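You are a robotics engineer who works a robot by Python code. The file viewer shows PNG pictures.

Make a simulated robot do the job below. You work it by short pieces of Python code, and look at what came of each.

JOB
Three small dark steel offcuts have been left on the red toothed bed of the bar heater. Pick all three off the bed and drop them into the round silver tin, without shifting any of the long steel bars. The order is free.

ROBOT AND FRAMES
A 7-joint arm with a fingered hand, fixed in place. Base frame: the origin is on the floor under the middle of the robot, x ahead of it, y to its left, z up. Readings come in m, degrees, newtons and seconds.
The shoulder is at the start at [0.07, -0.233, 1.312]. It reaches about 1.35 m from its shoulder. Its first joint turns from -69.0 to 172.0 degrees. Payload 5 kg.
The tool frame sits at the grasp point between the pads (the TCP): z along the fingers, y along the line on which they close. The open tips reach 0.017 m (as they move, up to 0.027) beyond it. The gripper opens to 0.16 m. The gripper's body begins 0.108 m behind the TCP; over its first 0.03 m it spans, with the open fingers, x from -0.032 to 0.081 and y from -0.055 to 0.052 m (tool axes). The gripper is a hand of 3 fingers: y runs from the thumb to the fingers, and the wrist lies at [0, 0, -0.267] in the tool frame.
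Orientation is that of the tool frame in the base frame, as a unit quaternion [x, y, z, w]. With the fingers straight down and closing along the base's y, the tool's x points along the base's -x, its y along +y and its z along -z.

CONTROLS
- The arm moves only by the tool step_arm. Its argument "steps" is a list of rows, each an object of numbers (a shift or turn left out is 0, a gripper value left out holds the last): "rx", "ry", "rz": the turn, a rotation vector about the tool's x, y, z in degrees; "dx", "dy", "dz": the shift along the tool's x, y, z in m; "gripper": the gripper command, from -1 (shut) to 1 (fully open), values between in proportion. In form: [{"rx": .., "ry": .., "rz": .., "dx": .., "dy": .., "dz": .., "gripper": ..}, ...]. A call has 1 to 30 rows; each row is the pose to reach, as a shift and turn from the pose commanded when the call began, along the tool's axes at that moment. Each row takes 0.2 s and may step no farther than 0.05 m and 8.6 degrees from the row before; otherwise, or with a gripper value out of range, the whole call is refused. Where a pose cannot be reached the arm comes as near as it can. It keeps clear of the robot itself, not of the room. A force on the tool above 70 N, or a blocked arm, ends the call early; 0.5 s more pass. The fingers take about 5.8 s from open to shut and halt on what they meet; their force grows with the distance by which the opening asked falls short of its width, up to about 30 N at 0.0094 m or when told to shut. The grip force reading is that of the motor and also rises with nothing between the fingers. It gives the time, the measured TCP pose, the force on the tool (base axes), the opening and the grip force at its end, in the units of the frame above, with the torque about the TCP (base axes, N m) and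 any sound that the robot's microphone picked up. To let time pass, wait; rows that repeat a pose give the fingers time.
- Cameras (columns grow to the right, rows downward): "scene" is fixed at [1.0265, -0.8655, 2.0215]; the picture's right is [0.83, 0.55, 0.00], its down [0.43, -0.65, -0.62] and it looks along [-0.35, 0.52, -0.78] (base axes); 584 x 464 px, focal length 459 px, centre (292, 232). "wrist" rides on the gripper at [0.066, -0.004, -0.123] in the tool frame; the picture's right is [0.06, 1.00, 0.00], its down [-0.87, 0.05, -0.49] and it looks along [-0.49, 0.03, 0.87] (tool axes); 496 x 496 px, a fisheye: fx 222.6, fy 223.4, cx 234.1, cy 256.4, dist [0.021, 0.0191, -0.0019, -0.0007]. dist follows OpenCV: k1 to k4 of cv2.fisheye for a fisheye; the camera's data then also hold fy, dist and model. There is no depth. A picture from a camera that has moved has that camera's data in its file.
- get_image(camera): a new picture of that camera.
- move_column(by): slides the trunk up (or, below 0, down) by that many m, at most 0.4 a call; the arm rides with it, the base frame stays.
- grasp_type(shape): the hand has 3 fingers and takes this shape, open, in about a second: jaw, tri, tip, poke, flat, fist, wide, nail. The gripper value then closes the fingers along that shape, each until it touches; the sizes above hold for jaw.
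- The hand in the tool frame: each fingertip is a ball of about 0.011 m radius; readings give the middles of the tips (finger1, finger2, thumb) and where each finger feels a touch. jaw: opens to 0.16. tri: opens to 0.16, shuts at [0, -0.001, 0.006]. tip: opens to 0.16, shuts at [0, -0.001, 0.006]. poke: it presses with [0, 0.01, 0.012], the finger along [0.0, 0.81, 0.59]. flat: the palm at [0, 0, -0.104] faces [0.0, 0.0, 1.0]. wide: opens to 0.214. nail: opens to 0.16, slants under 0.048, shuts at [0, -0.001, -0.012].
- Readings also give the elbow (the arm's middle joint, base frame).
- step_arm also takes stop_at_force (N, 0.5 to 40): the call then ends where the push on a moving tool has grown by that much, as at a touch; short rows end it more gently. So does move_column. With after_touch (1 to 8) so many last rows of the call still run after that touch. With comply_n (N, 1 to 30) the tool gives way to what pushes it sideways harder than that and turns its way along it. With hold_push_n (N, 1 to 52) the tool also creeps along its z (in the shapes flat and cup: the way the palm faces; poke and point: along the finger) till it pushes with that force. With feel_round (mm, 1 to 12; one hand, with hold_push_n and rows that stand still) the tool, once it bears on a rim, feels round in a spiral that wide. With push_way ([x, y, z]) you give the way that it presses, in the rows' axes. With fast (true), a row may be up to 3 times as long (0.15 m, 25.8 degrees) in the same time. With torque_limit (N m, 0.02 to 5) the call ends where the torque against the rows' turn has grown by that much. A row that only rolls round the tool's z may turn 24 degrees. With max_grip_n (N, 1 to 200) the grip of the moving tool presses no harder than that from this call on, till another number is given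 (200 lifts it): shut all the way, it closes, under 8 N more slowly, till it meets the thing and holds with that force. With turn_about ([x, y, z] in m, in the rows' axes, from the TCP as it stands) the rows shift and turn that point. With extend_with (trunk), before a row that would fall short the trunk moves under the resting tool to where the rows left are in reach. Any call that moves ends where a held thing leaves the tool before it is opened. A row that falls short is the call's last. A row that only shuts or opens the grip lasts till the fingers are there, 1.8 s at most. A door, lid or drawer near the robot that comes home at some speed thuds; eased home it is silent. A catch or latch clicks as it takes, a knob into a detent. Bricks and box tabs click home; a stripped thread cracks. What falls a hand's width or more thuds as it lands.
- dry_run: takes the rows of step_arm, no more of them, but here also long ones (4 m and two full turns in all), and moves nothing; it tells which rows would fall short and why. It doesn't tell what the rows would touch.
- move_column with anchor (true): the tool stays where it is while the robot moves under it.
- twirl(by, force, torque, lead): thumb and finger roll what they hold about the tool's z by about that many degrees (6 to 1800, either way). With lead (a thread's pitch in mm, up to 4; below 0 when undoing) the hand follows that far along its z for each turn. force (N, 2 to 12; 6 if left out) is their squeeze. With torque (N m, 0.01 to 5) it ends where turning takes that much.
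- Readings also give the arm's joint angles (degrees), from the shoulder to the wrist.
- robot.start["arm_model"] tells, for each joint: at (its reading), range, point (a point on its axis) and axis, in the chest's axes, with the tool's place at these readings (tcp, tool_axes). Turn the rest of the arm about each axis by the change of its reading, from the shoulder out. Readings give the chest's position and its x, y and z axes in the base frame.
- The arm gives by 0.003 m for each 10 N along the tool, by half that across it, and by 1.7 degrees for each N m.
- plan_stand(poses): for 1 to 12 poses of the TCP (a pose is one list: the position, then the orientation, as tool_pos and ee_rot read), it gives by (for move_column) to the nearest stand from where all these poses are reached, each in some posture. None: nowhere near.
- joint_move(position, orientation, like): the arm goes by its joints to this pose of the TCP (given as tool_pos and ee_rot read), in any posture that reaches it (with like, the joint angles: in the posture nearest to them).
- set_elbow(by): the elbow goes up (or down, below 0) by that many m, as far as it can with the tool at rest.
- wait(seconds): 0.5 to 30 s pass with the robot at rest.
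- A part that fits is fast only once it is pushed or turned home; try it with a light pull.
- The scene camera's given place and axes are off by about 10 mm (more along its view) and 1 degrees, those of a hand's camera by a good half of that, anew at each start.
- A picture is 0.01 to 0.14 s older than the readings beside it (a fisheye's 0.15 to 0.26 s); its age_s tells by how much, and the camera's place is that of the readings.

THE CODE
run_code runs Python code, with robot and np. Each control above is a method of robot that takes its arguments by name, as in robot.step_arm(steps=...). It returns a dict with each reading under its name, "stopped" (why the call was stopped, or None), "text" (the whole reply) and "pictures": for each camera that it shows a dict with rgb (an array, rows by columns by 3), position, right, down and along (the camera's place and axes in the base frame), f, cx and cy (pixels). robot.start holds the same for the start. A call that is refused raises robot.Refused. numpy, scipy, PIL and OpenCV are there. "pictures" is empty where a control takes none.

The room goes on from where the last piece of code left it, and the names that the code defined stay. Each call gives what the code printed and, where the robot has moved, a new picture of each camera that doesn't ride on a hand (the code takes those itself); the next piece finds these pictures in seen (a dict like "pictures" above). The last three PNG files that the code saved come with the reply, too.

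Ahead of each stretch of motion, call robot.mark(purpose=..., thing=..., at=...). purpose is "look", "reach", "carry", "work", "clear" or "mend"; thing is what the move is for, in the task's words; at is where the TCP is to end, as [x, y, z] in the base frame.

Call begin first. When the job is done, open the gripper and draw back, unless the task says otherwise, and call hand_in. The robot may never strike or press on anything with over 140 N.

Request:
begin()

```text
The code runs in /workdir/runs/start0.
time: 0.0
tool_pos: [0.5415, -0.2295, 1.4295]
ee_rot: [0.0, 1.0, 0.001, 0.0]
wrist_force: [0.7, -0.7, -0.3]
wrist_torque: [0.02, 0.05, 0.0]
width: 0.1597
grasp_force: 0.0
shape: jaw
fingertips: [[0.0152, 0.0904, 0.0069], [-0.0147, 0.0898, 0.0069], [0.0004, -0.0925, 0.0046]]
joint angles: [-11.4, 146.9, 46.0, 117.1, -73.6, 57.4, 66.6]
elbow: [0.1912, -0.5173, 1.7824]
trunk travel left (down, up): [-0.702, 0.238]
chest position: [0.0023, -0.0036, 1.3114]
chest axes: [[1.0, 0.0002, -0.0025], [-0.0002, 1.0, 0.0038], [0.0025, -0.0038, 1.0]]
at 0 s; pictures: scene
```

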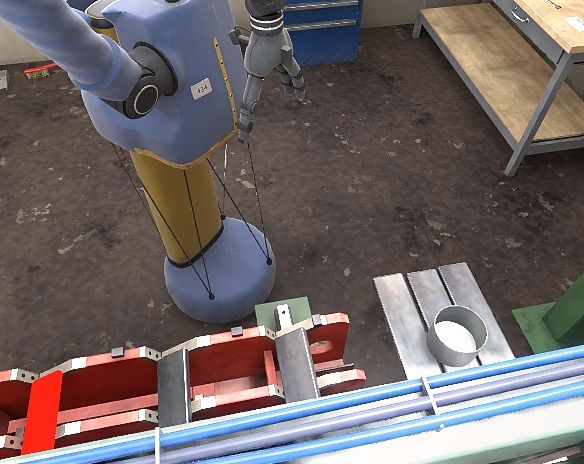

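```python
from PIL import Image
import cv2
print(robot.start.keys())
print(robot.start['arm_model'])
s=robot.get_image(camera='scene'); w=robot.get_image(camera='wrist')
print(s['text']); print(w['text'])
S0=s['pictures']['scene']; W0=w['pictures']['wrist']
for P in (S0,W0): print({k:v for k,v in P.items() if k!='rgb'})
Image.fromarray(S0['rgb']).crop((0,240,300,464)).resize((1200,896),Image.LANCZOS).save('a.png')
Image.fromarray(S0['rgb']).crop((220,240,540,464)).resize((1280,896),Image.LANCZOS).save('b.png')
Image.fromarray(W0['rgb']).resize((992,992),Image.LANCZOS).save('c.png')
```

```text
dict_keys(['stopped', 'text', 'time', 'tool_pos', 'ee_rot', 'wrist_force', 'wrist_torque', 'width', 'grasp_force', 'shape', 'fingertips', 'joint angles', 'elbow', 'trunk travel left (down, up)', 'chest position', 'chest axes', 'pictures', 'arm_model'])
{'at': [-11.36, 146.91, 45.95, 117.08, -73.56, 57.41, 66.58], 'range': [[-66.0, 170.0], [-23.0, 147.0], [-147.0, 147.0], [2.0, 144.0], [-84.0, 84.0], [-115.0, 115.0], [-172.0, 172.0]], 'point': [[0.0667, -0.1403, 0.0012], [0.0667, -0.2283, 0.0016], [0.0941, -0.3197, 0.1404], [0.1868, -0.5104, 0.4736], [0.4602, -0.1857, 0.4398], [0.5332, -0.2176, 0.3896], [0.5335, -0.218, 0.3346]], 'axis': [[0.0, -1.0, 0.0038], [-0.9809, 0.0007, 0.1945], [0.163, -0.5429, 0.8238], [-0.6312, 0.5844, 0.51], [0.4904, -0.2088, 0.8461], [0.3978, 0.9175, -0.0042], [0.0045, -0.0065, -1.0]], 'slides': [False, False, False, False, False, False, False], 'tcp': [0.5344, -0.2193, 0.1228], 'tool_axes': [[-1.0, 0.0004, -0.0045], [0.0005, 1.0, -0.0065], [0.0045, -0.0065, -1.0]]}
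taken
taken
{'position': array([ 1.0265, -0.8655,  2.0215]), 'right': array([0.8321, 0.5547, 0.    ]), 'down': array([ 0.4337, -0.6506, -0.6234]), 'along': array([-0.3458,  0.5187, -0.7819]), 'f': 458.7, 'cx': 292.0, 'cy': 232.0, 'age_s': 0.063}
{'position': array([ 0.4757, -0.2349,  1.5529]), 'right': array([-6.120e-02,  9.982e-01,  9.000e-04]), 'down': array([0.8689, 0.0527, 0.4921]), 'along': array([ 0.4912,  0.031 , -0.8706]), 'f': 222.6, 'cx': 234.1, 'cy': 256.4, 'fy': 223.4, 'dist': array([ 0.021 ,  0.0191, -0.0019, -0.0007]), 'model': 'fisheye', 'age_s': 0.203}
at 0 s; pictures: a.png, b.png, c.png
```

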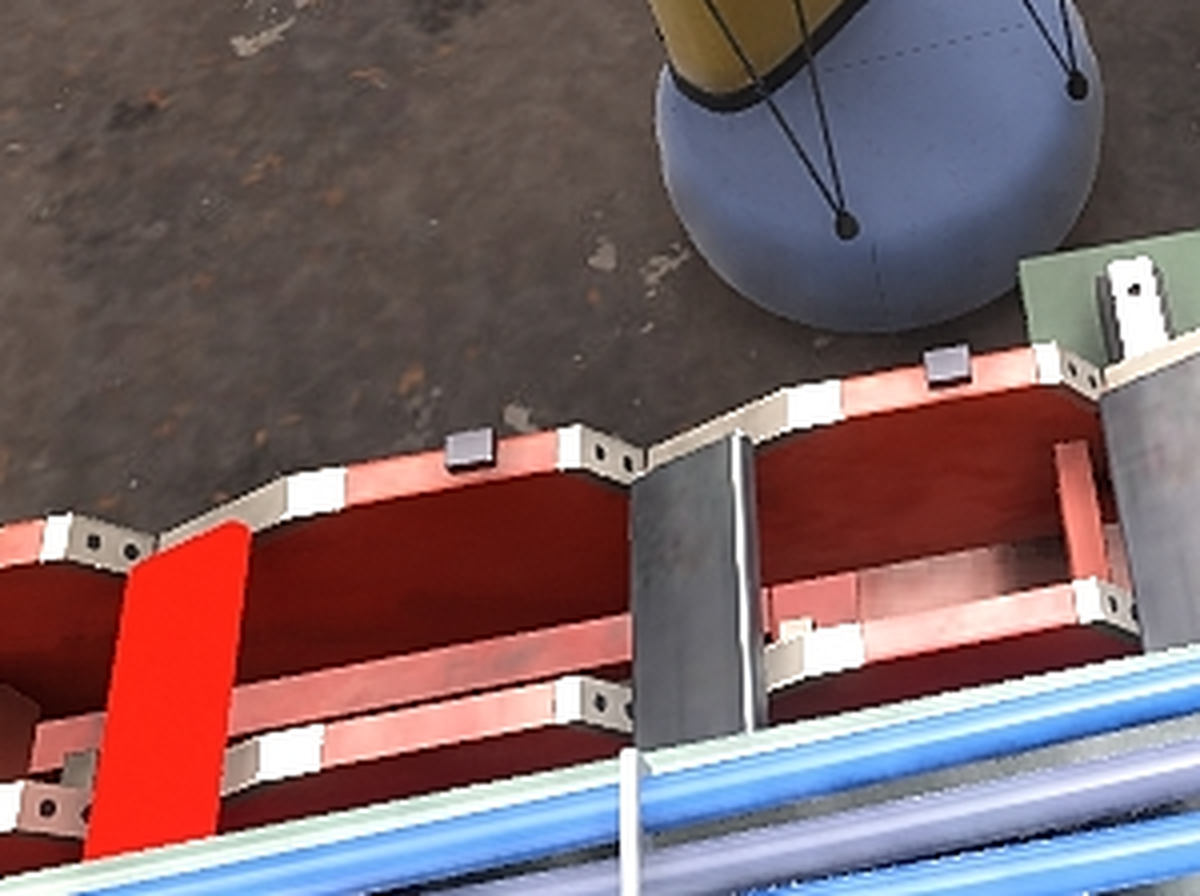

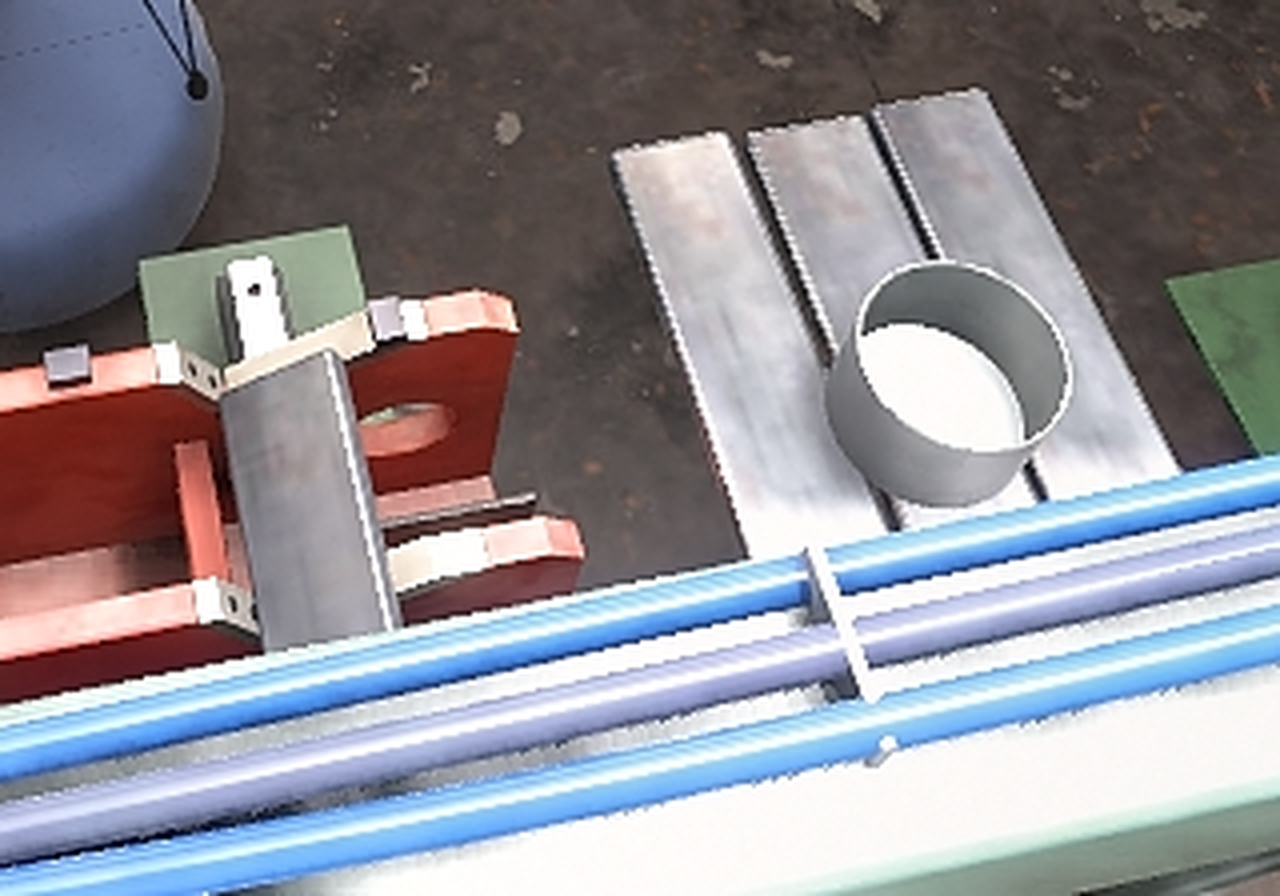

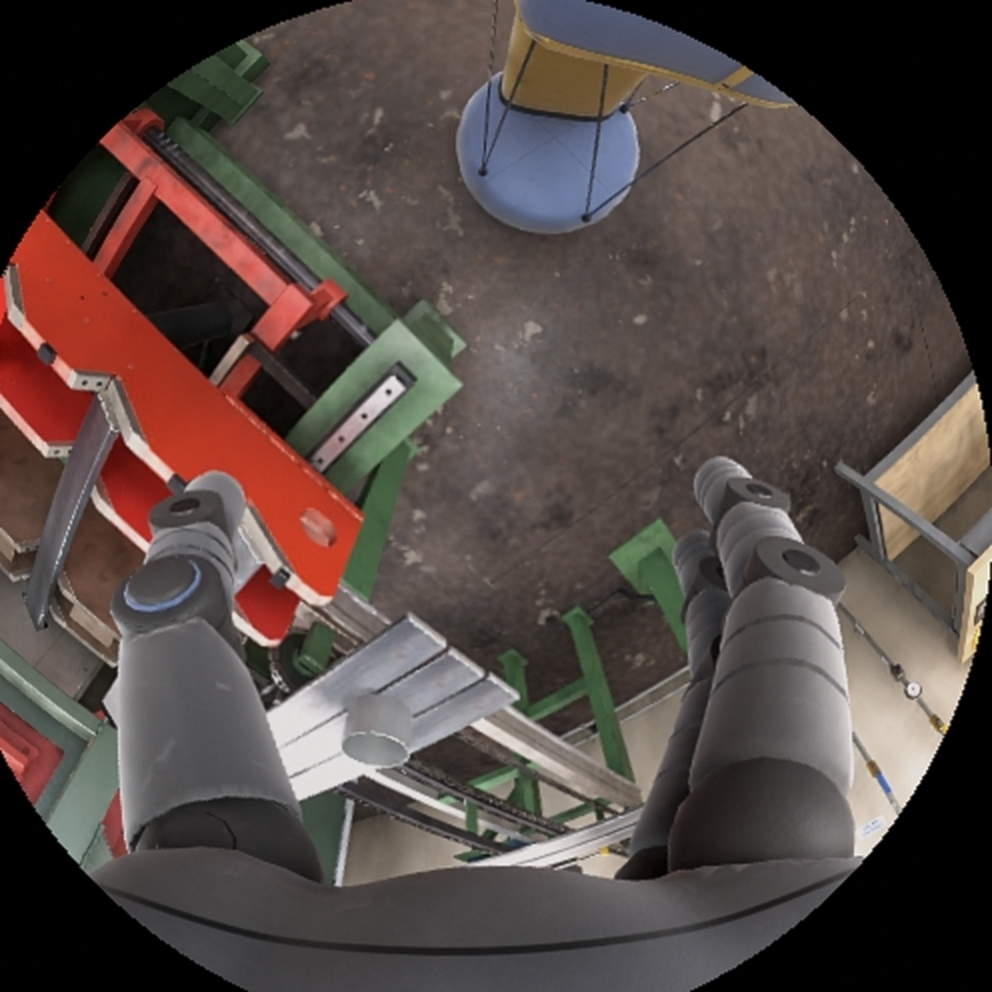

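```python
from scipy.spatial.transform import Rotation as Rot
from PIL import ImageDraw
def ray(P,u,v):
    if P.get('model')=='fisheye':
        xd=(u-P['cx'])/P['f']; yd=(v-P['cy'])/P['fy']
        td=np.hypot(xd,yd); k=P['dist']; t=td
        for _ in range(30):
            f=t*(1+k[0]*t**2+k[1]*t**4+k[2]*t**6+k[3]*t**8)-td
            df=1+3*k[0]*t**2+5*k[1]*t**4+7*k[2]*t**6+9*k[3]*t**8
            t-=f/df
        d=np.array([np.sin(t)*xd/td,np.sin(t)*yd/td,np.cos(t)])
    else:
        d=np.array([(u-P['cx'])/P['f'],(v-P['cy'])/P['f'],1.0])
    D=d[0]*np.array(P['right'])+d[1]*np.array(P['down'])+d[2]*np.array(P['along'])
    return np.array(P['position']),D/np.linalg.norm(D)
def proj(P,X):
    d=np.array(X)-P['position']; x=d@P['right'];y=d@P['down'];z=d@P['along']
    if P.get('model')=='fisheye':
        r=np.hypot(x,y); t=np.arctan2(r,z);k=P['dist']
        td=t*(1+k[0]*t**2+k[1]*t**4+k[2]*t**6+k[3]*t**8)
        return np.array([P['cx']+P['f']*td*x/r,P['cy']+P['fy']*td*y/r])
    return np.array([P['cx']+P['f']*x/z,P['cy']+P['f']*y/z])
def tri(rays):
    A=np.zeros((3,3));b=np.zeros(3)
    for o,d in rays:
        M=np.eye(3)-np.outer(d,d);A+=M;b+=M@o
    X=np.linalg.solve(A,b)
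    return X,[float(np.linalg.norm(np.cross(X-o,d))) for o,d in rays]
def onz(P,u,v,z):
    o,d=ray(P,u,v); return o+d*(z-o[2])/d[2]
def crop(P,box,sc,name=None,marks=(),grid=10):
    x0,y0,x1,y1=box
    im=Image.fromarray(P['rgb']).crop(box).resize(((x1-x0)*sc,(y1-y0)*sc),Image.BICUBIC)
    dr=ImageDraw.Draw(im)
    if grid:
        for x in range((x0//grid+1)*grid,x1,grid):
            X=(x-x0+.5)*sc; dr.line([X,0,X,8],fill='yellow'); dr.text((X+2,8),str(x),fill='yellow')
        for y in range((y0//grid+1)*grid,y1,grid):
            Y=(y-y0+.5)*sc; dr.line([0,Y,8,Y],fill='yellow'); dr.text((10,Y-5),str(y),fill='yellow')
    for m in marks:
        X=(m[0]-x0+.5)*sc;Y=(m[1]-y0+.5)*sc
        dr.ellipse([X-2,Y-2,X+2,Y+2],fill='lime')
    if name: im.save(name)
    return im
def sheet(ims,name):
    W=sum(i.width for i in ims);H=max(i.height for i in ims)
    o=Image.new('RGB',(W,H));x=0
    for i in ims:o.paste(i,(x,0));x+=i.width
    o.save(name)
sheet([crop(S0,(97,332,137,372),12),crop(S0,(217,311,257,351),12),crop(S0,(297,300,337,340),12)],'a.png')
sheet([crop(W0,(3,157,43,197),12),crop(W0,(68,222,108,262),12),crop(W0,(120,268,160,308),12)],'b.png')
sheet([crop(S0,(415,295,500,380),8),crop(W0,(160,335,220,395),12)],'c.png')
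for a,b in [((117.3,351.5),(23,176.5)),((236.5,330.5),(88,242)),((316.5,319),(140,288)),((461,328.5),(188,374))]:
    print(tri([ray(S0,*a),ray(W0,*b)]))
```

```text
(array([ 0.51787539, -0.73685672,  1.14479884]), [0.0016539794875581309, 0.0016539794875579487])
(array([ 0.6884125 , -0.56560269,  1.14287264]), [0.0011396942858400386, 0.0011396942858400135])
(array([ 0.81226423, -0.44854279,  1.13947708]), [0.0007201649685789852, 0.000720164968579049])
(array([ 1.07472687, -0.33728438,  1.20528857]), [0.003879705423317817, 0.003879705423317679])
at 0 s; pictures: a.png, b.png, c.png
```

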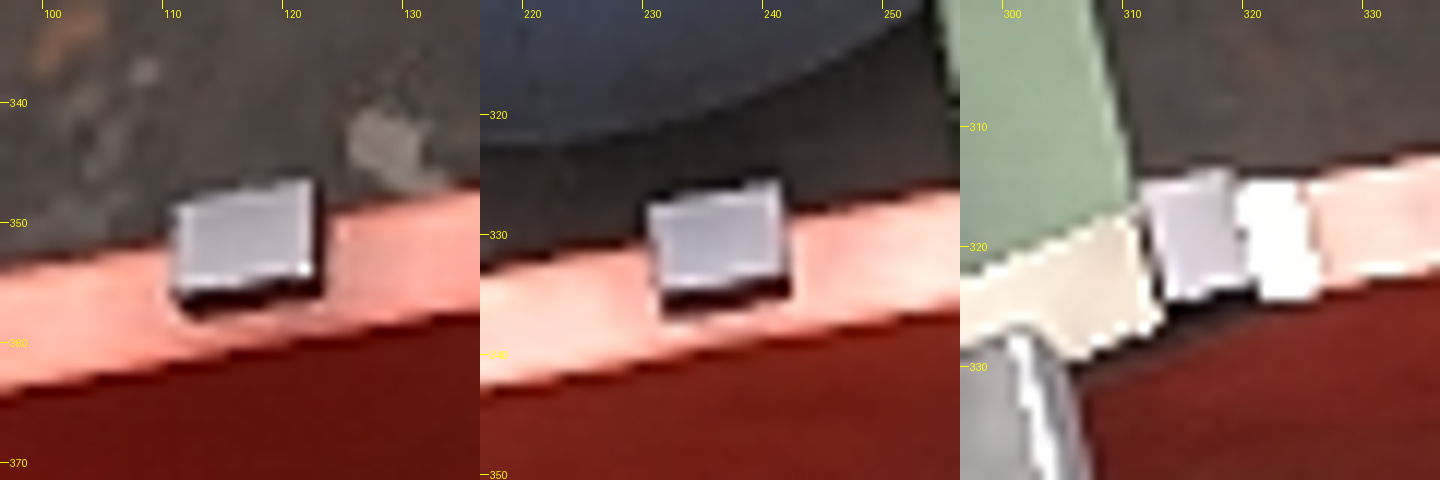

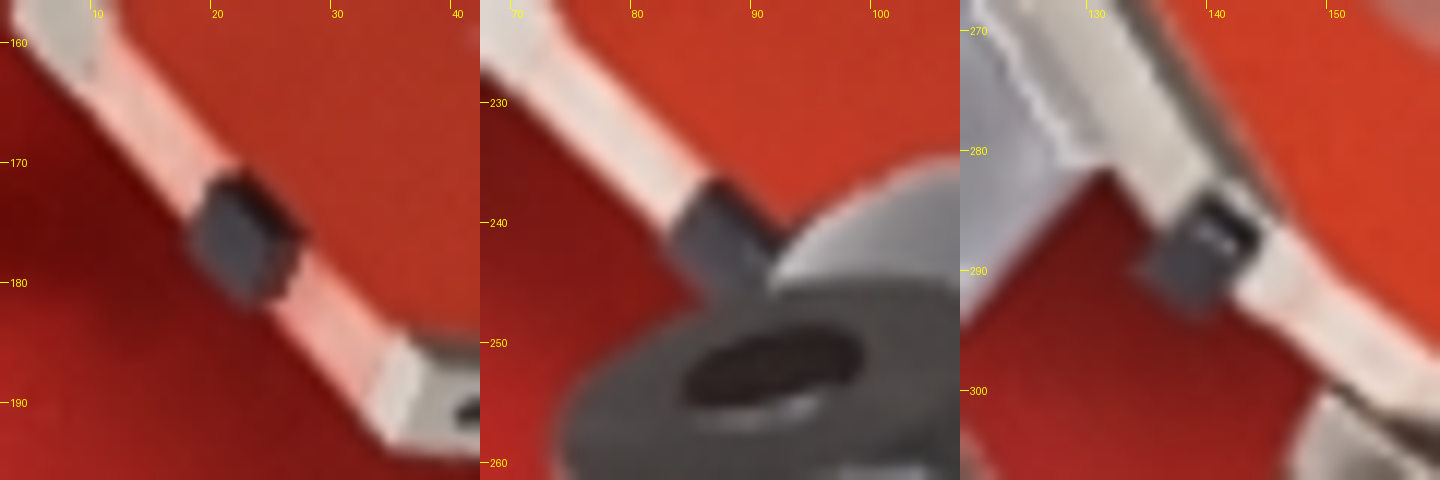

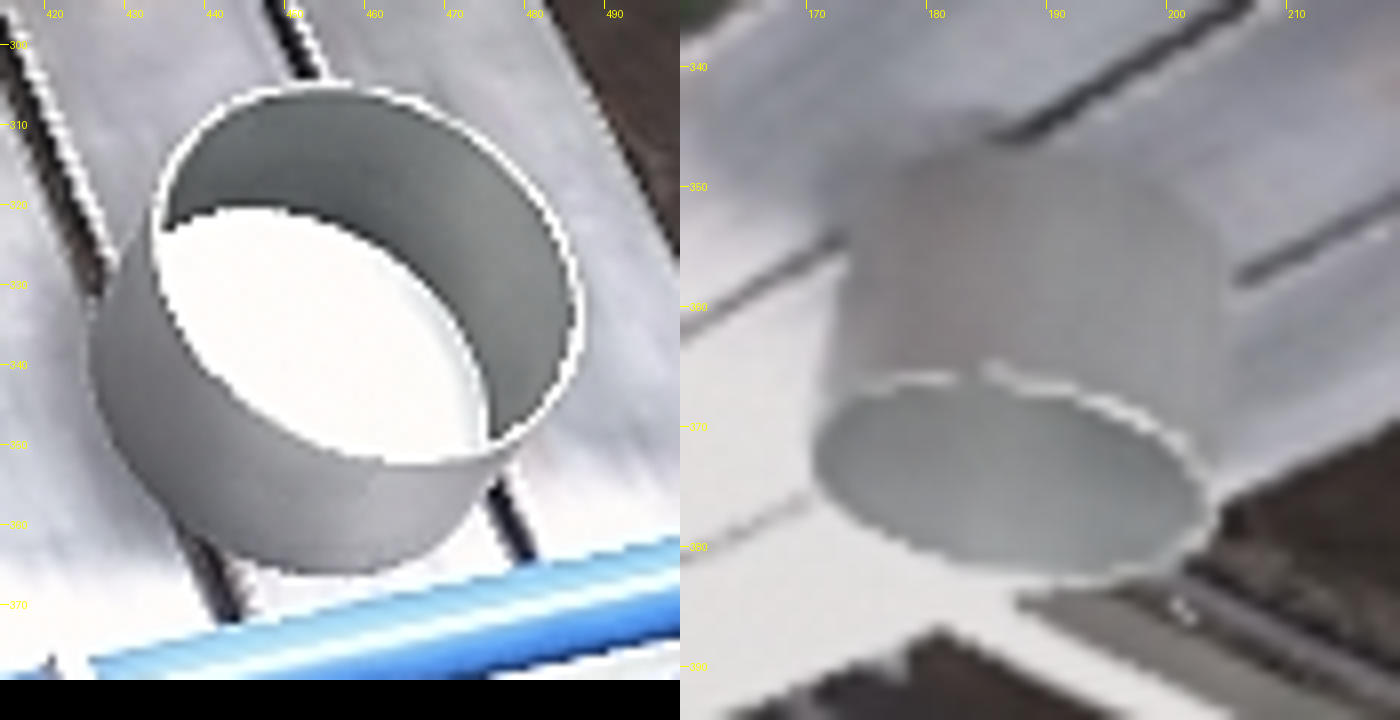

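```python
Z=1.143
cs={'A':[(110.8,348.4),(122.3,346.4),(122.6,354.2),(111.2,356.0)],
    'B':[(230.5,327.4),(241.2,325.6),(242,333.2),(231.2,335.0)],
    'C':[(311.4,314.7),(318.9,313.5),(320.8,323.2),(313.3,324.6)]}
for k,c in cs.items():
    p=np.array([onz(S0,*q,Z) for q in c])
    e=np.roll(p,-1,0)-p
    print(k,p.mean(0).round(4),np.linalg.norm(e,axis=1).round(4),np.degrees(np.arctan2(e[:,1],e[:,0])).round(1))
print('rail', onz(S0,100,353.3,Z-.008),onz(S0,100,363.7,Z-.008),onz(S0,250,327.4,Z-.008),onz(S0,251,337,Z-.008))
rim=[(434,322),(438,311),(455,304.7),(470,310),(482,320),(487,333),(483,345),(466,352.3),(450,348),(438,336)]
p=np.array([onz(S0,*q,1.205) for q in rim]); A=np.c_[2*p[:,:2],np.ones(len(p))]; sol=np.linalg.lstsq(A,(p[:,:2]**2).sum(1),rcond=None)[0]
print(sol[:2],np.sqrt(sol[2]+sol[0]**2+sol[1]**2))
for z in (1.15,1.14,1.13,1.12):
    print(z,[round(float(np.linalg.norm(onz(S0,*q,z)[:2]-sol[:2])),4) for q in [(455,366),(440,362),(426,340),(447,320.5),(475,347)]])
for z in (1.3,1.4,1.5,1.6,1.7):
    print(z,onz(S0,0,458,z).round(3),onz(S0,584,344,z).round(3))
crop(W0,(0,200,250,470),4,'a.png',grid=20)
crop(S0,(0,0,584,464),2,'b.png',grid=40,marks=[proj(S0,np.array(robot.start['tool_pos'])+Rot.from_quat(robot.start['ee_rot']).apply(t)) for t in robot.start['fingertips']])
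```

```text
A [ 0.5137 -0.7374  1.143 ] [0.0228 0.0174 0.0224 0.017 ] [  44.7  -41.4 -136.5  140.2]
B [ 0.6867 -0.5662  1.143 ] [0.0226 0.0176 0.0225 0.0176] [  44.3  -47.  -135.9  133.2]
C [ 0.8119 -0.4512  1.143 ] [0.0164 0.0232 0.0163 0.0236] [  43.8  -48.4 -134.8  132. ]
rail [ 0.48396819 -0.75831491  1.135     ] [ 0.50102051 -0.7735005   1.135     ] [ 0.70383011 -0.54204275  1.135     ] [ 0.71882531 -0.55850269  1.135     ]
[ 1.07089494 -0.34100123] 0.05036962393459932
1.15 [0.0551, 0.0579, 0.0537, 0.0447, 0.0452]
1.14 [0.0507, 0.0525, 0.0508, 0.05, 0.0481]
1.13 [0.0465, 0.0472, 0.0485, 0.0555, 0.0515]
1.12 [0.0427, 0.0418, 0.0467, 0.0612, 0.0555]
1.3 [ 0.588 -0.968  1.3  ] [ 1.25  -0.315  1.3  ]
1.4 [ 0.649 -0.954  1.4  ] [ 1.219 -0.391  1.4  ]
1.5 [ 0.71 -0.94  1.5 ] [ 1.188 -0.467  1.5  ]
1.6 [ 0.77  -0.925  1.6  ] [ 1.157 -0.544  1.6  ]
1.7 [ 0.831 -0.911  1.7  ] [ 1.126 -0.62   1.7  ]
at 0 s; pictures: a.png, b.png
```

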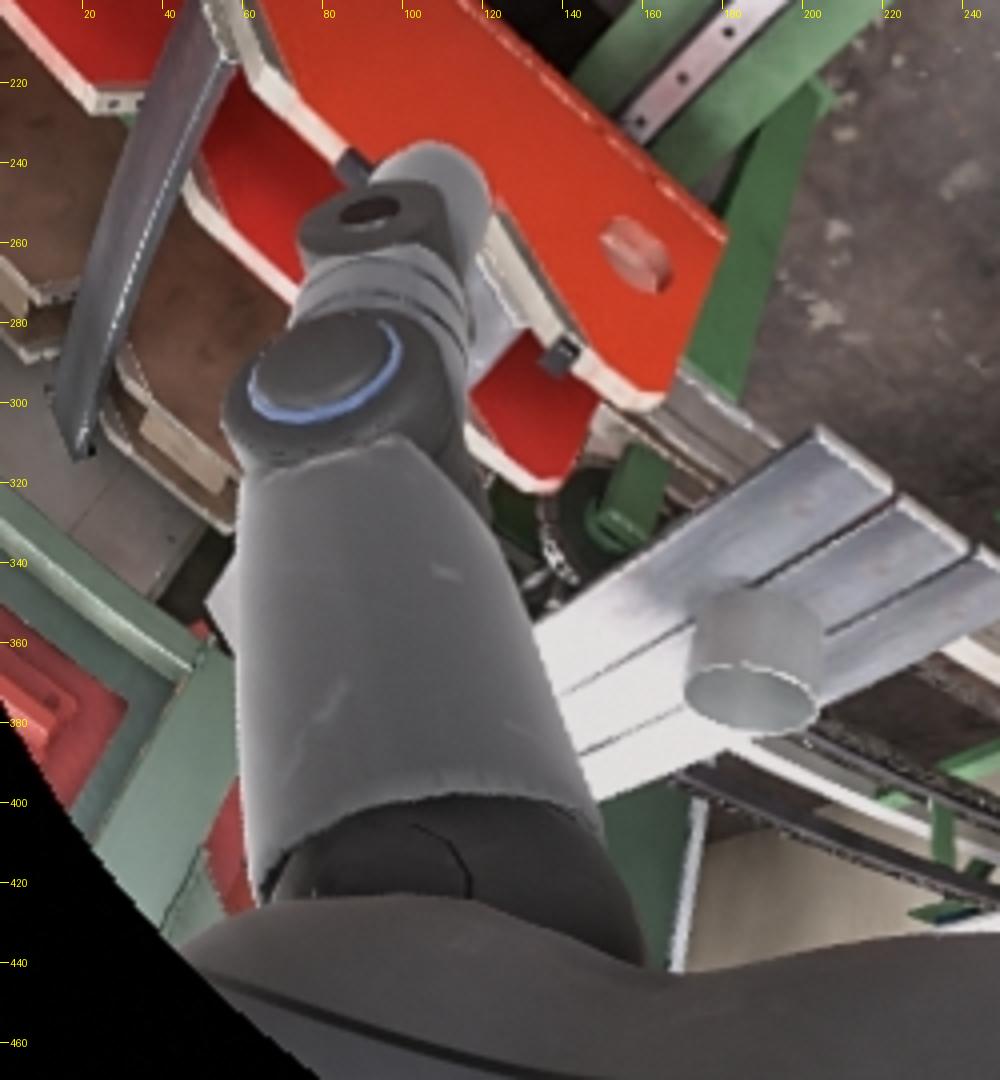

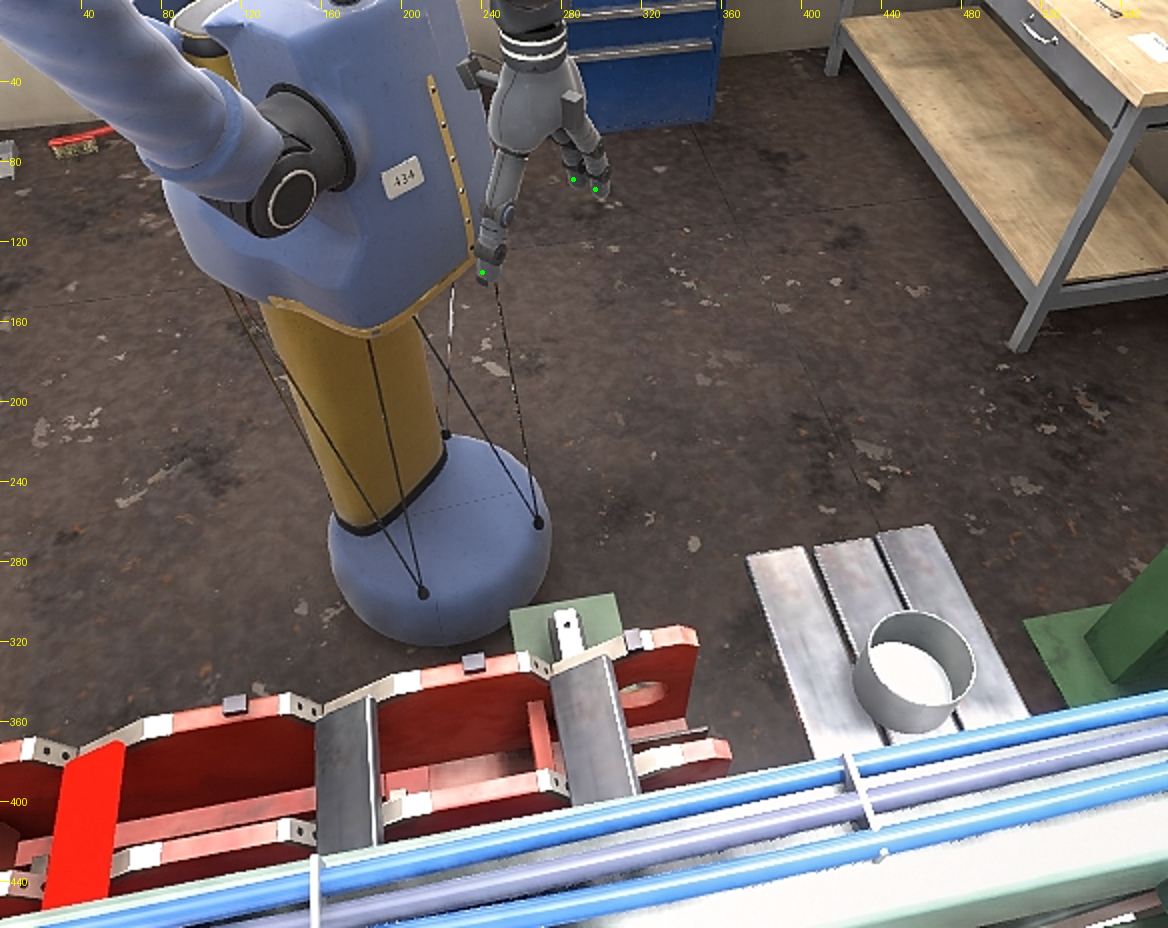

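```python
ang=np.radians(44.6); U=np.array([np.cos(ang),np.sin(ang),0]); N=np.array([np.sin(ang),-np.cos(ang),0]); UP=np.array([0,0,1.])
def Rdown(yaw_deg):
    a=np.radians(yaw_deg); y=np.array([np.cos(a),np.sin(a),0]); z=-UP
    return Rot.from_matrix(np.c_[np.cross(y,z),y,z])
RG=Rdown(44.6)
A=np.array([0.516,-0.737,1.143]);B=np.array([0.688,-0.566,1.143]);C=np.array([0.812,-0.450,1.143]);TIN=np.array([1.073,-0.339,1.205])
poses=[list(p)+list(RG.as_quat()) for p in (A,A+.12*UP,B,C,TIN+.06*UP,TIN-.02*UP)]
print(robot.plan_stand(poses=[[float(x) for x in p] for p in poses])['text'])
cmd_p=np.array(robot.start['tool_pos']); cmd_R=Rot.from_quat(robot.start['ee_rot'])
def mkrows(ps,Rs,gs=None):
    rows=[]
    for i,(p,R) in enumerate(zip(ps,Rs)):
        d=cmd_R.inv().apply(np.array(p)-cmd_p); r=(cmd_R.inv()*R).as_rotvec(degrees=True)
        row=dict(dx=float(d[0]),dy=float(d[1]),dz=float(d[2]),rx=float(r[0]),ry=float(r[1]),rz=float(r[2]))
        if gs is not None and gs[i] is not None: row['gripper']=float(gs[i])
        rows.append(row)
    return rows
ps=[A+.1*UP,A,A+.12*UP,TIN+.06*UP,TIN-.02*UP,TIN+.06*UP,B+.1*UP,B,B+.1*UP,TIN+.06*UP,C+.1*UP,C]
r=robot.dry_run(steps=mkrows(ps,[RG]*len(ps))); print(r)
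```

```text
by: None
{'stopped': None, 'text': 'would fall short: row 4, 5, 6, 7, 10, 11 (row 4: joint 2, 5 at its end (1 is at the shoulder); short by 0.23 m and 0.0 degrees; another posture of the arm reaches the last pose; with extend_with the robot looks for a place from which the rows are in reach)\nfingertips at the last pose, as now bent (base frame): [[0.864, -0.376, 1.138], [0.885, -0.397, 1.138], [0.745, -0.514, 1.14]]', 'would fall short': 'row 4, 5, 6, 7, 10, 11 (row 4: joint 2, 5 at its end (1 is at the shoulder); short by 0.23 m and 0.0 degrees; another posture of the arm reaches the last pose; with extend_with the robot looks for a place from which the rows are in reach)', 'fingertips at the last pose, as now bent (base frame)': [[0.864, -0.376, 1.138], [0.885, -0.397, 1.138], [0.745, -0.514, 1.14]], 'pictures': {}}
at 0 s; pictures: scene
```

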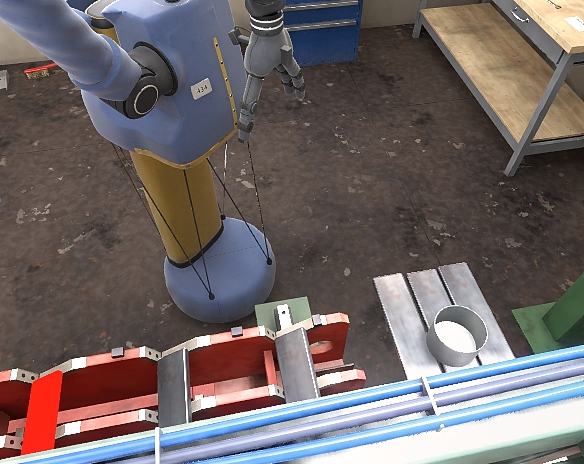

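```python
am=robot.start['arm_model']
q0=np.array(am['at']);PT=np.array(am['point']);AX=np.array(am['axis']);AX/=np.linalg.norm(AX,axis=1)[:,None];RNG=np.array(am['range'])
CH=np.array(robot.start['chest position']);CA=np.array(robot.start['chest axes']).T
TA=np.array(am['tool_axes']).T
def fk(q,dz=0):
    R=np.eye(3);t=np.zeros(3);pts=[]
    for i in range(7):
        pts.append(R@PT[i]+t)
        Ri=Rot.from_rotvec(AX[i]*np.radians(q[i]-q0[i])).as_matrix()
        t=R@(PT[i]-Ri@PT[i])+t;R=R@Ri
    p=R@np.array(am['tcp'])+t
    return CA@p+CH+dz*UP,Rot.from_matrix(CA@R@TA),np.array([CA@x+CH+dz*UP for x in pts])
p,R,pts=fk(q0);print(p,R.as_quat());print(pts.round(3)); print(np.linalg.norm(pts[3]-pts[1]),np.linalg.norm(pts[5]-pts[3]))
for q4 in (2,10,20,30,40,60):
    q=q0.copy();q[3]=q4
    out=[]
    for q5 in (-84,-40,0,40,84):
        q[4]=q5;pp=fk(q)[2];out.append(round(float(np.linalg.norm(pp[5]-pp[1])),3))
    print(q4,out)
for nm,p in (('A',A),('B',B),('C',C),('C+',C+.1*UP),('tin+',TIN+.05*UP),('tin',TIN)):
    print(nm,robot.plan_stand(poses=[[float(x) for x in list(p)+list(RG.as_quat())]])['text'])
```

```text
[ 0.53705086 -0.22325976  1.43203066] [ 1.25208216e-04  9.99998581e-01 -1.35005732e-03  9.99939532e-04]
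[[ 0.069 -0.144  1.312]
 [ 0.069 -0.232  1.312]
 [ 0.097 -0.324  1.45 ]
 [ 0.19  -0.516  1.783]
 [ 0.464 -0.191  1.749]
 [ 0.537 -0.223  1.699]
 [ 0.537 -0.223  1.644]]
0.5628454167557604 0.46128200037772293
2 [1.001, 1.061, 1.081, 1.061, 1.001]
10 [1.003, 1.062, 1.082, 1.062, 1.003]
20 [0.998, 1.057, 1.077, 1.057, 0.998]
30 [0.986, 1.043, 1.063, 1.043, 0.986]
40 [0.967, 1.022, 1.041, 1.022, 0.967]
60 [0.907, 0.956, 0.973, 0.956, 0.907]
A by: 0.0
B by: 0.0
C by: 0.0
C+ by: 0.0
tin+ by: 0.2
tin by: 0.2
at 0 s; pictures: scene
```

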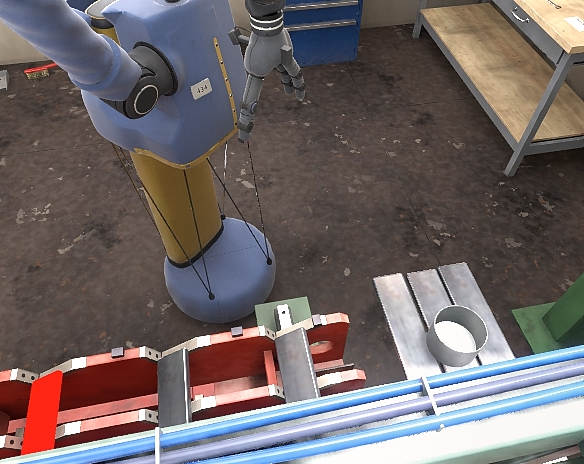

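```python
def lean(R,az,deg):
    a=np.radians(az); d=np.array([np.cos(a),np.sin(a),0]); ax=np.cross(-UP,d)
    return Rot.from_rotvec(ax*np.radians(deg))*R
for yaw in (44.6,70,90):
  for az,dg in ((0,20),(0,30),(0,40),(30,30),(-30,30)):
    RT=lean(Rdown(yaw),az,dg)
    ps=[A+.08*UP,A,A+.1*UP,TIN+.05*UP,TIN-.01*UP,TIN+.05*UP,B+.08*UP,B,B+.08*UP,TIN+.05*UP,C+.08*UP,C]
    Rs=[RG,RG,RG,RT,RT,RT,RG,RG,RG,RT,RG,RG]
    r=robot.dry_run(steps=mkrows(ps,Rs)); print(yaw,az,dg,r['text'].split('\n')[0][:170])
```

```text
44.6 0 20 would fall short: row 4, 5, 6, 7, 10, 11 (row 4: joint 1, 2, 5 at its end (1 is at the shoulder); short by 0.05 m and 1.0 degrees; another posture of the arm reaches the 
44.6 0 30 every row is in reach
44.6 0 40 every row is in reach
44.6 30 30 every row is in reach
44.6 -30 30 would fall short: row 4, 5, 6, 7, 10, 11 (row 4: joint 2, 5 at its end (1 is at the shoulder); short by 0.063 m and 3.0 degrees; another posture of the arm reaches the la
70 0 20 would fall short: row 4, 5, 6, 10, 11 (row 4: joint 1, 2, 5 at its end (1 is at the shoulder); short by 0.056 m and 2.0 degrees; another posture of the arm reaches the la
70 0 30 every row is in reach
70 0 40 every row is in reach
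70 30 30 every row is in reach
70 -30 30 would fall short: row 4, 5, 6, 7, 10, 11 (row 4: joint 2, 5 at its end (1 is at the shoulder); short by 0.072 m and 4.0 degrees; another posture of the arm reaches the la
90 0 20 would fall short: row 4, 5, 6, 10, 11 (row 4: joint 1, 2, 5 at its end (1 is at the shoulder); short by 0.056 m and 4.0 degrees; another posture of the arm reaches the la
90 0 30 every row is in reach
90 0 40 every row is in reach
90 30 30 every row is in reach
90 -30 30 would fall short: row 4, 5, 6, 7, 10, 11 (row 4: joint 2, 5 at its end (1 is at the shoulder); short by 0.075 m and 6.0 degrees; another posture of the arm reaches the la
at 0 s; pictures: scene
```

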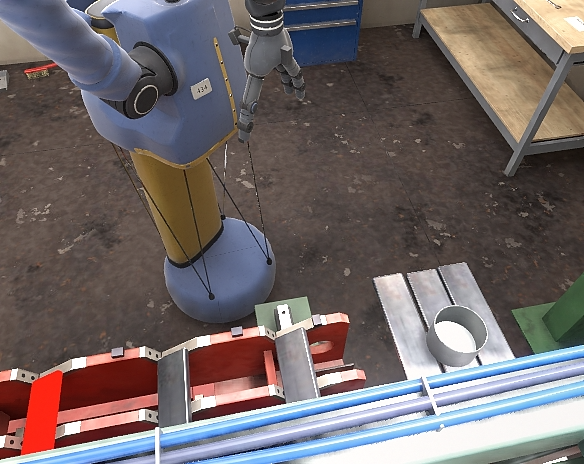

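```python
from scipy.spatial.transform import Slerp
from math import comb
def gw(w): return float(np.clip(w/0.08-1,-1,1))
def curve(ctrl,R1,n=None,vmax=0.045,rspan=(0,1),R0=None):
    ctrl=np.array(ctrl);m=len(ctrl)-1;t=np.linspace(0,1,400)
    pts=sum(comb(m,i)*((1-t)**(m-i)*t**i)[:,None]*ctrl[i] for i in range(m+1))
    s=np.r_[0,np.cumsum(np.linalg.norm(np.diff(pts,axis=0),axis=1))]
    R0=cmd_R if R0 is None else R0
    sl=Slerp([0,1],Rot.concatenate([R0,R1]))
    for nn in ([n] if n else range(3,31)):
        x=np.arange(1,nn+1)/nn; e=0.75*(0.5-0.5*np.cos(np.pi*x))+0.25*x
        ps=np.array([[np.interp(ee*s[-1],s,pts[:,k]) for k in range(3)] for ee in e])
        f=np.clip((e-rspan[0])/(rspan[1]-rspan[0]),0,1); Rs=[sl(ff) for ff in f]
        st=np.linalg.norm(np.diff(np.vstack([ctrl[0],ps]),axis=0),axis=1).max()
        ra=np.diff(np.r_[0,f]).max()*np.degrees((R0.inv()*R1).magnitude())
        if st<=vmax and ra<=7.5: break
    return list(ps),Rs
def show(r):
    print(r['text'])
def go(ps,Rs,gs=None,**kw):
    global cmd_p,cmd_R,last
    r=robot.step_arm(steps=mkrows(ps,Rs,gs),**kw); last=r
    if r['stopped'] or 'hold_push_n' in kw:
        cmd_p=np.array(r['tool_pos']);cmd_R=Rs[-1] if 'hold_push_n' in kw else Rot.from_quat(r['ee_rot'])
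    else: cmd_p=np.array(ps[-1]);cmd_R=Rs[-1]
    show(r);return r
def wpic():
    return robot.get_image(camera='wrist')['pictures']['wrist']
def L(p): return [round(float(x),4) for x in p]
hov=A+0.075*UP
robot.mark(purpose='reach',thing='first steel offcut',at=L(A))
r=robot.grasp_type(shape='nail');show(r)
ps,Rs=curve([cmd_p,hov+0.14*UP-0.05*N,hov],RG,n=22)
r=go(ps,Rs,[gw(0.034)]*len(ps))
import time; time.sleep(0.4)
W1=wpic(); crop(W1,(0,0,496,496),2,'a.png',grid=40,marks=[proj(W1,A)])
```

```text
time: 0.9
tool_pos: [0.5418, -0.2295, 1.4292]
ee_rot: [0.0, 1.0, 0.001, 0.0]
wrist_force: [0.1, -0.4, 0.0]
wrist_torque: [-0.01, 0.0, -0.03]
width: 0.1597
grasp_force: 0.0
shape: nail
fingertips: [[0.0152, 0.0904, 0.0069], [-0.0147, 0.0898, 0.0069], [0.0004, -0.0925, 0.0046]]
joint angles: [-11.4, 146.9, 45.9, 117.0, -73.5, 57.4, 66.6]
elbow: [0.1917, -0.5175, 1.7809]
trunk travel left (down, up): [-0.702, 0.238]
chest position: [0.0023, -0.0036, 1.3114]
chest axes: [[1.0, 0.0, -0.0025], [0.0, 1.0, 0.0038], [0.0025, -0.0038, 1.0]]
time: 6.4
tool_pos: [0.5133, -0.7361, 1.2198]
ee_rot: [0.385, 0.923, -0.002, 0.001]
wrist_force: [0.3, 0.5, -0.2]
wrist_torque: [0.02, 0.0, -0.03]
width: 0.0339
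grasp_force: 0.2
shape: nail
fingertips: [[0.015, 0.0287, -0.012], [-0.0159, 0.0276, -0.0128], [-0.0005, -0.0289, -0.013]]
joint angles: [3.9, 130.8, -14.6, 105.9, -68.2, 35.7, 61.5]
elbow: [0.0797, -0.6655, 1.6742]
joints allow a turn about the tool's z of: [110.0, -240.0]
trunk travel left (down, up): [-0.702, 0.238]
chest position: [0.0021, -0.0076, 1.3104]
chest axes: [[1.0, 0.0001, -0.0019], [0.0, 1.0, 0.0059], [0.0019, -0.0059, 1.0]]
at 6 s; pictures: scene, a.png
```

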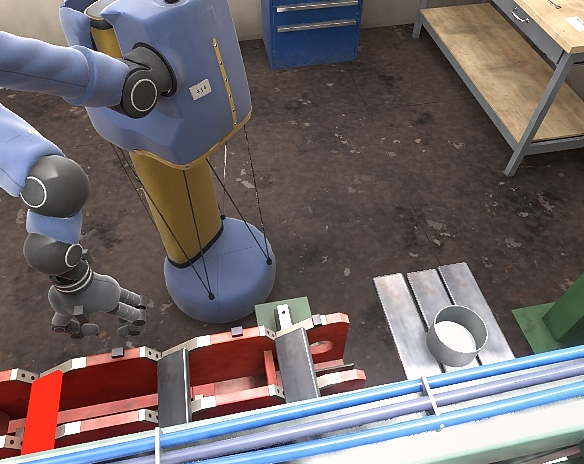

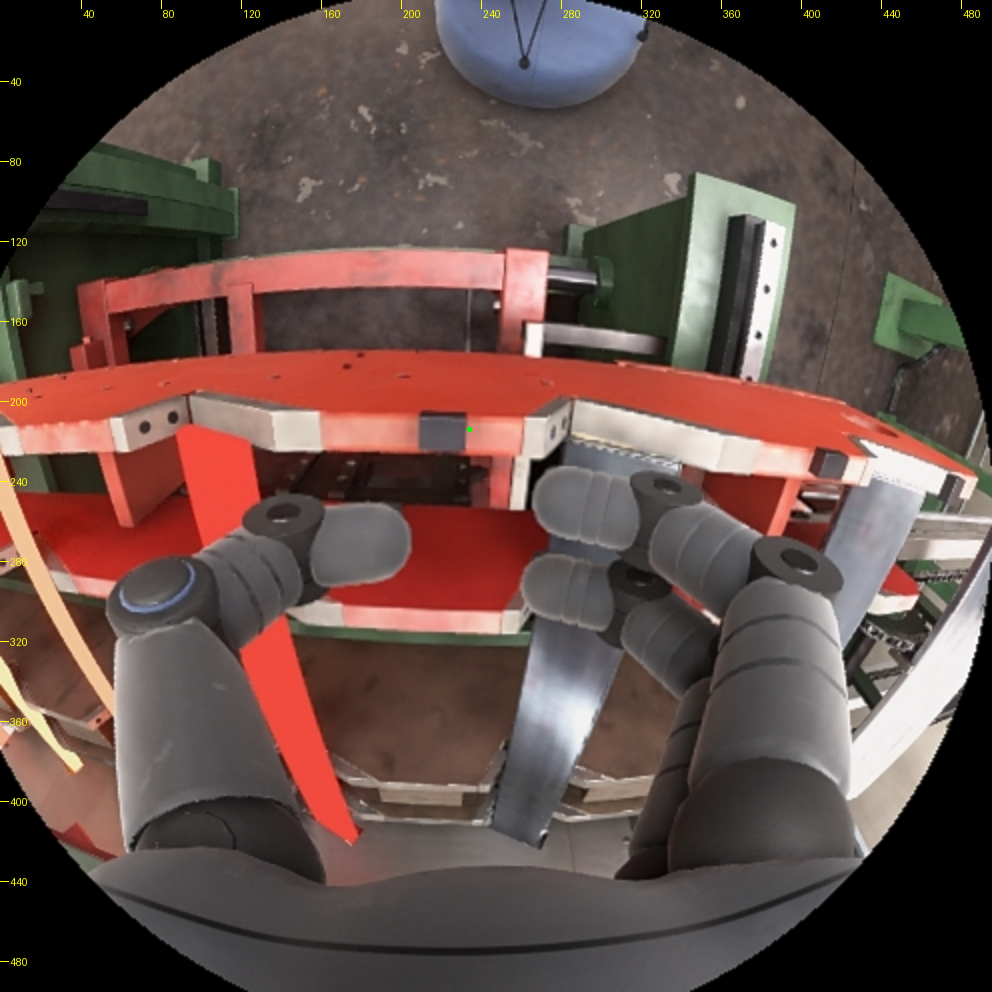

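```python
S1=seen['scene']; r1=last
def tipsw(r): return np.array(r['tool_pos'])+Rot.from_quat(r['ee_rot']).apply(r['fingertips'])
def avg(cam,n=6):
    Ps=[robot.get_image(camera=cam)['pictures'][cam] for _ in range(n)]
    P=dict(Ps[-1]);P['rgb']=np.mean([p['rgb'] for p in Ps],0).round().astype(np.uint8);return P
W1=avg('wrist',3)
print({k:v for k,v in W1.items() if k!='rgb'})
crop(W1,(130,190,330,325),7,'a.png',marks=[proj(W1,t) for t in tipsw(r1)])
sheet([crop(W1,(200,195,245,235),14),crop(W1,(395,205,496,265),9)],'b.png')
crop(S1,(35,265,175,375),9,'c.png',marks=[proj(S1,t) for t in tipsw(r1)])
```

```text
{'position': array([ 0.465 , -0.6912,  1.343 ]), 'right': array([ 0.6646,  0.7472, -0.0013]), 'down': array([ 0.6497, -0.5771,  0.4948]), 'along': array([ 0.3689, -0.3297, -0.869 ]), 'f': 222.6, 'cx': 234.1, 'cy': 256.4, 'fy': 223.4, 'dist': array([ 0.021 ,  0.0191, -0.0019, -0.0007]), 'model': 'fisheye', 'age_s': 0.189}
at 6 s; pictures: a.png, b.png, c.png
```

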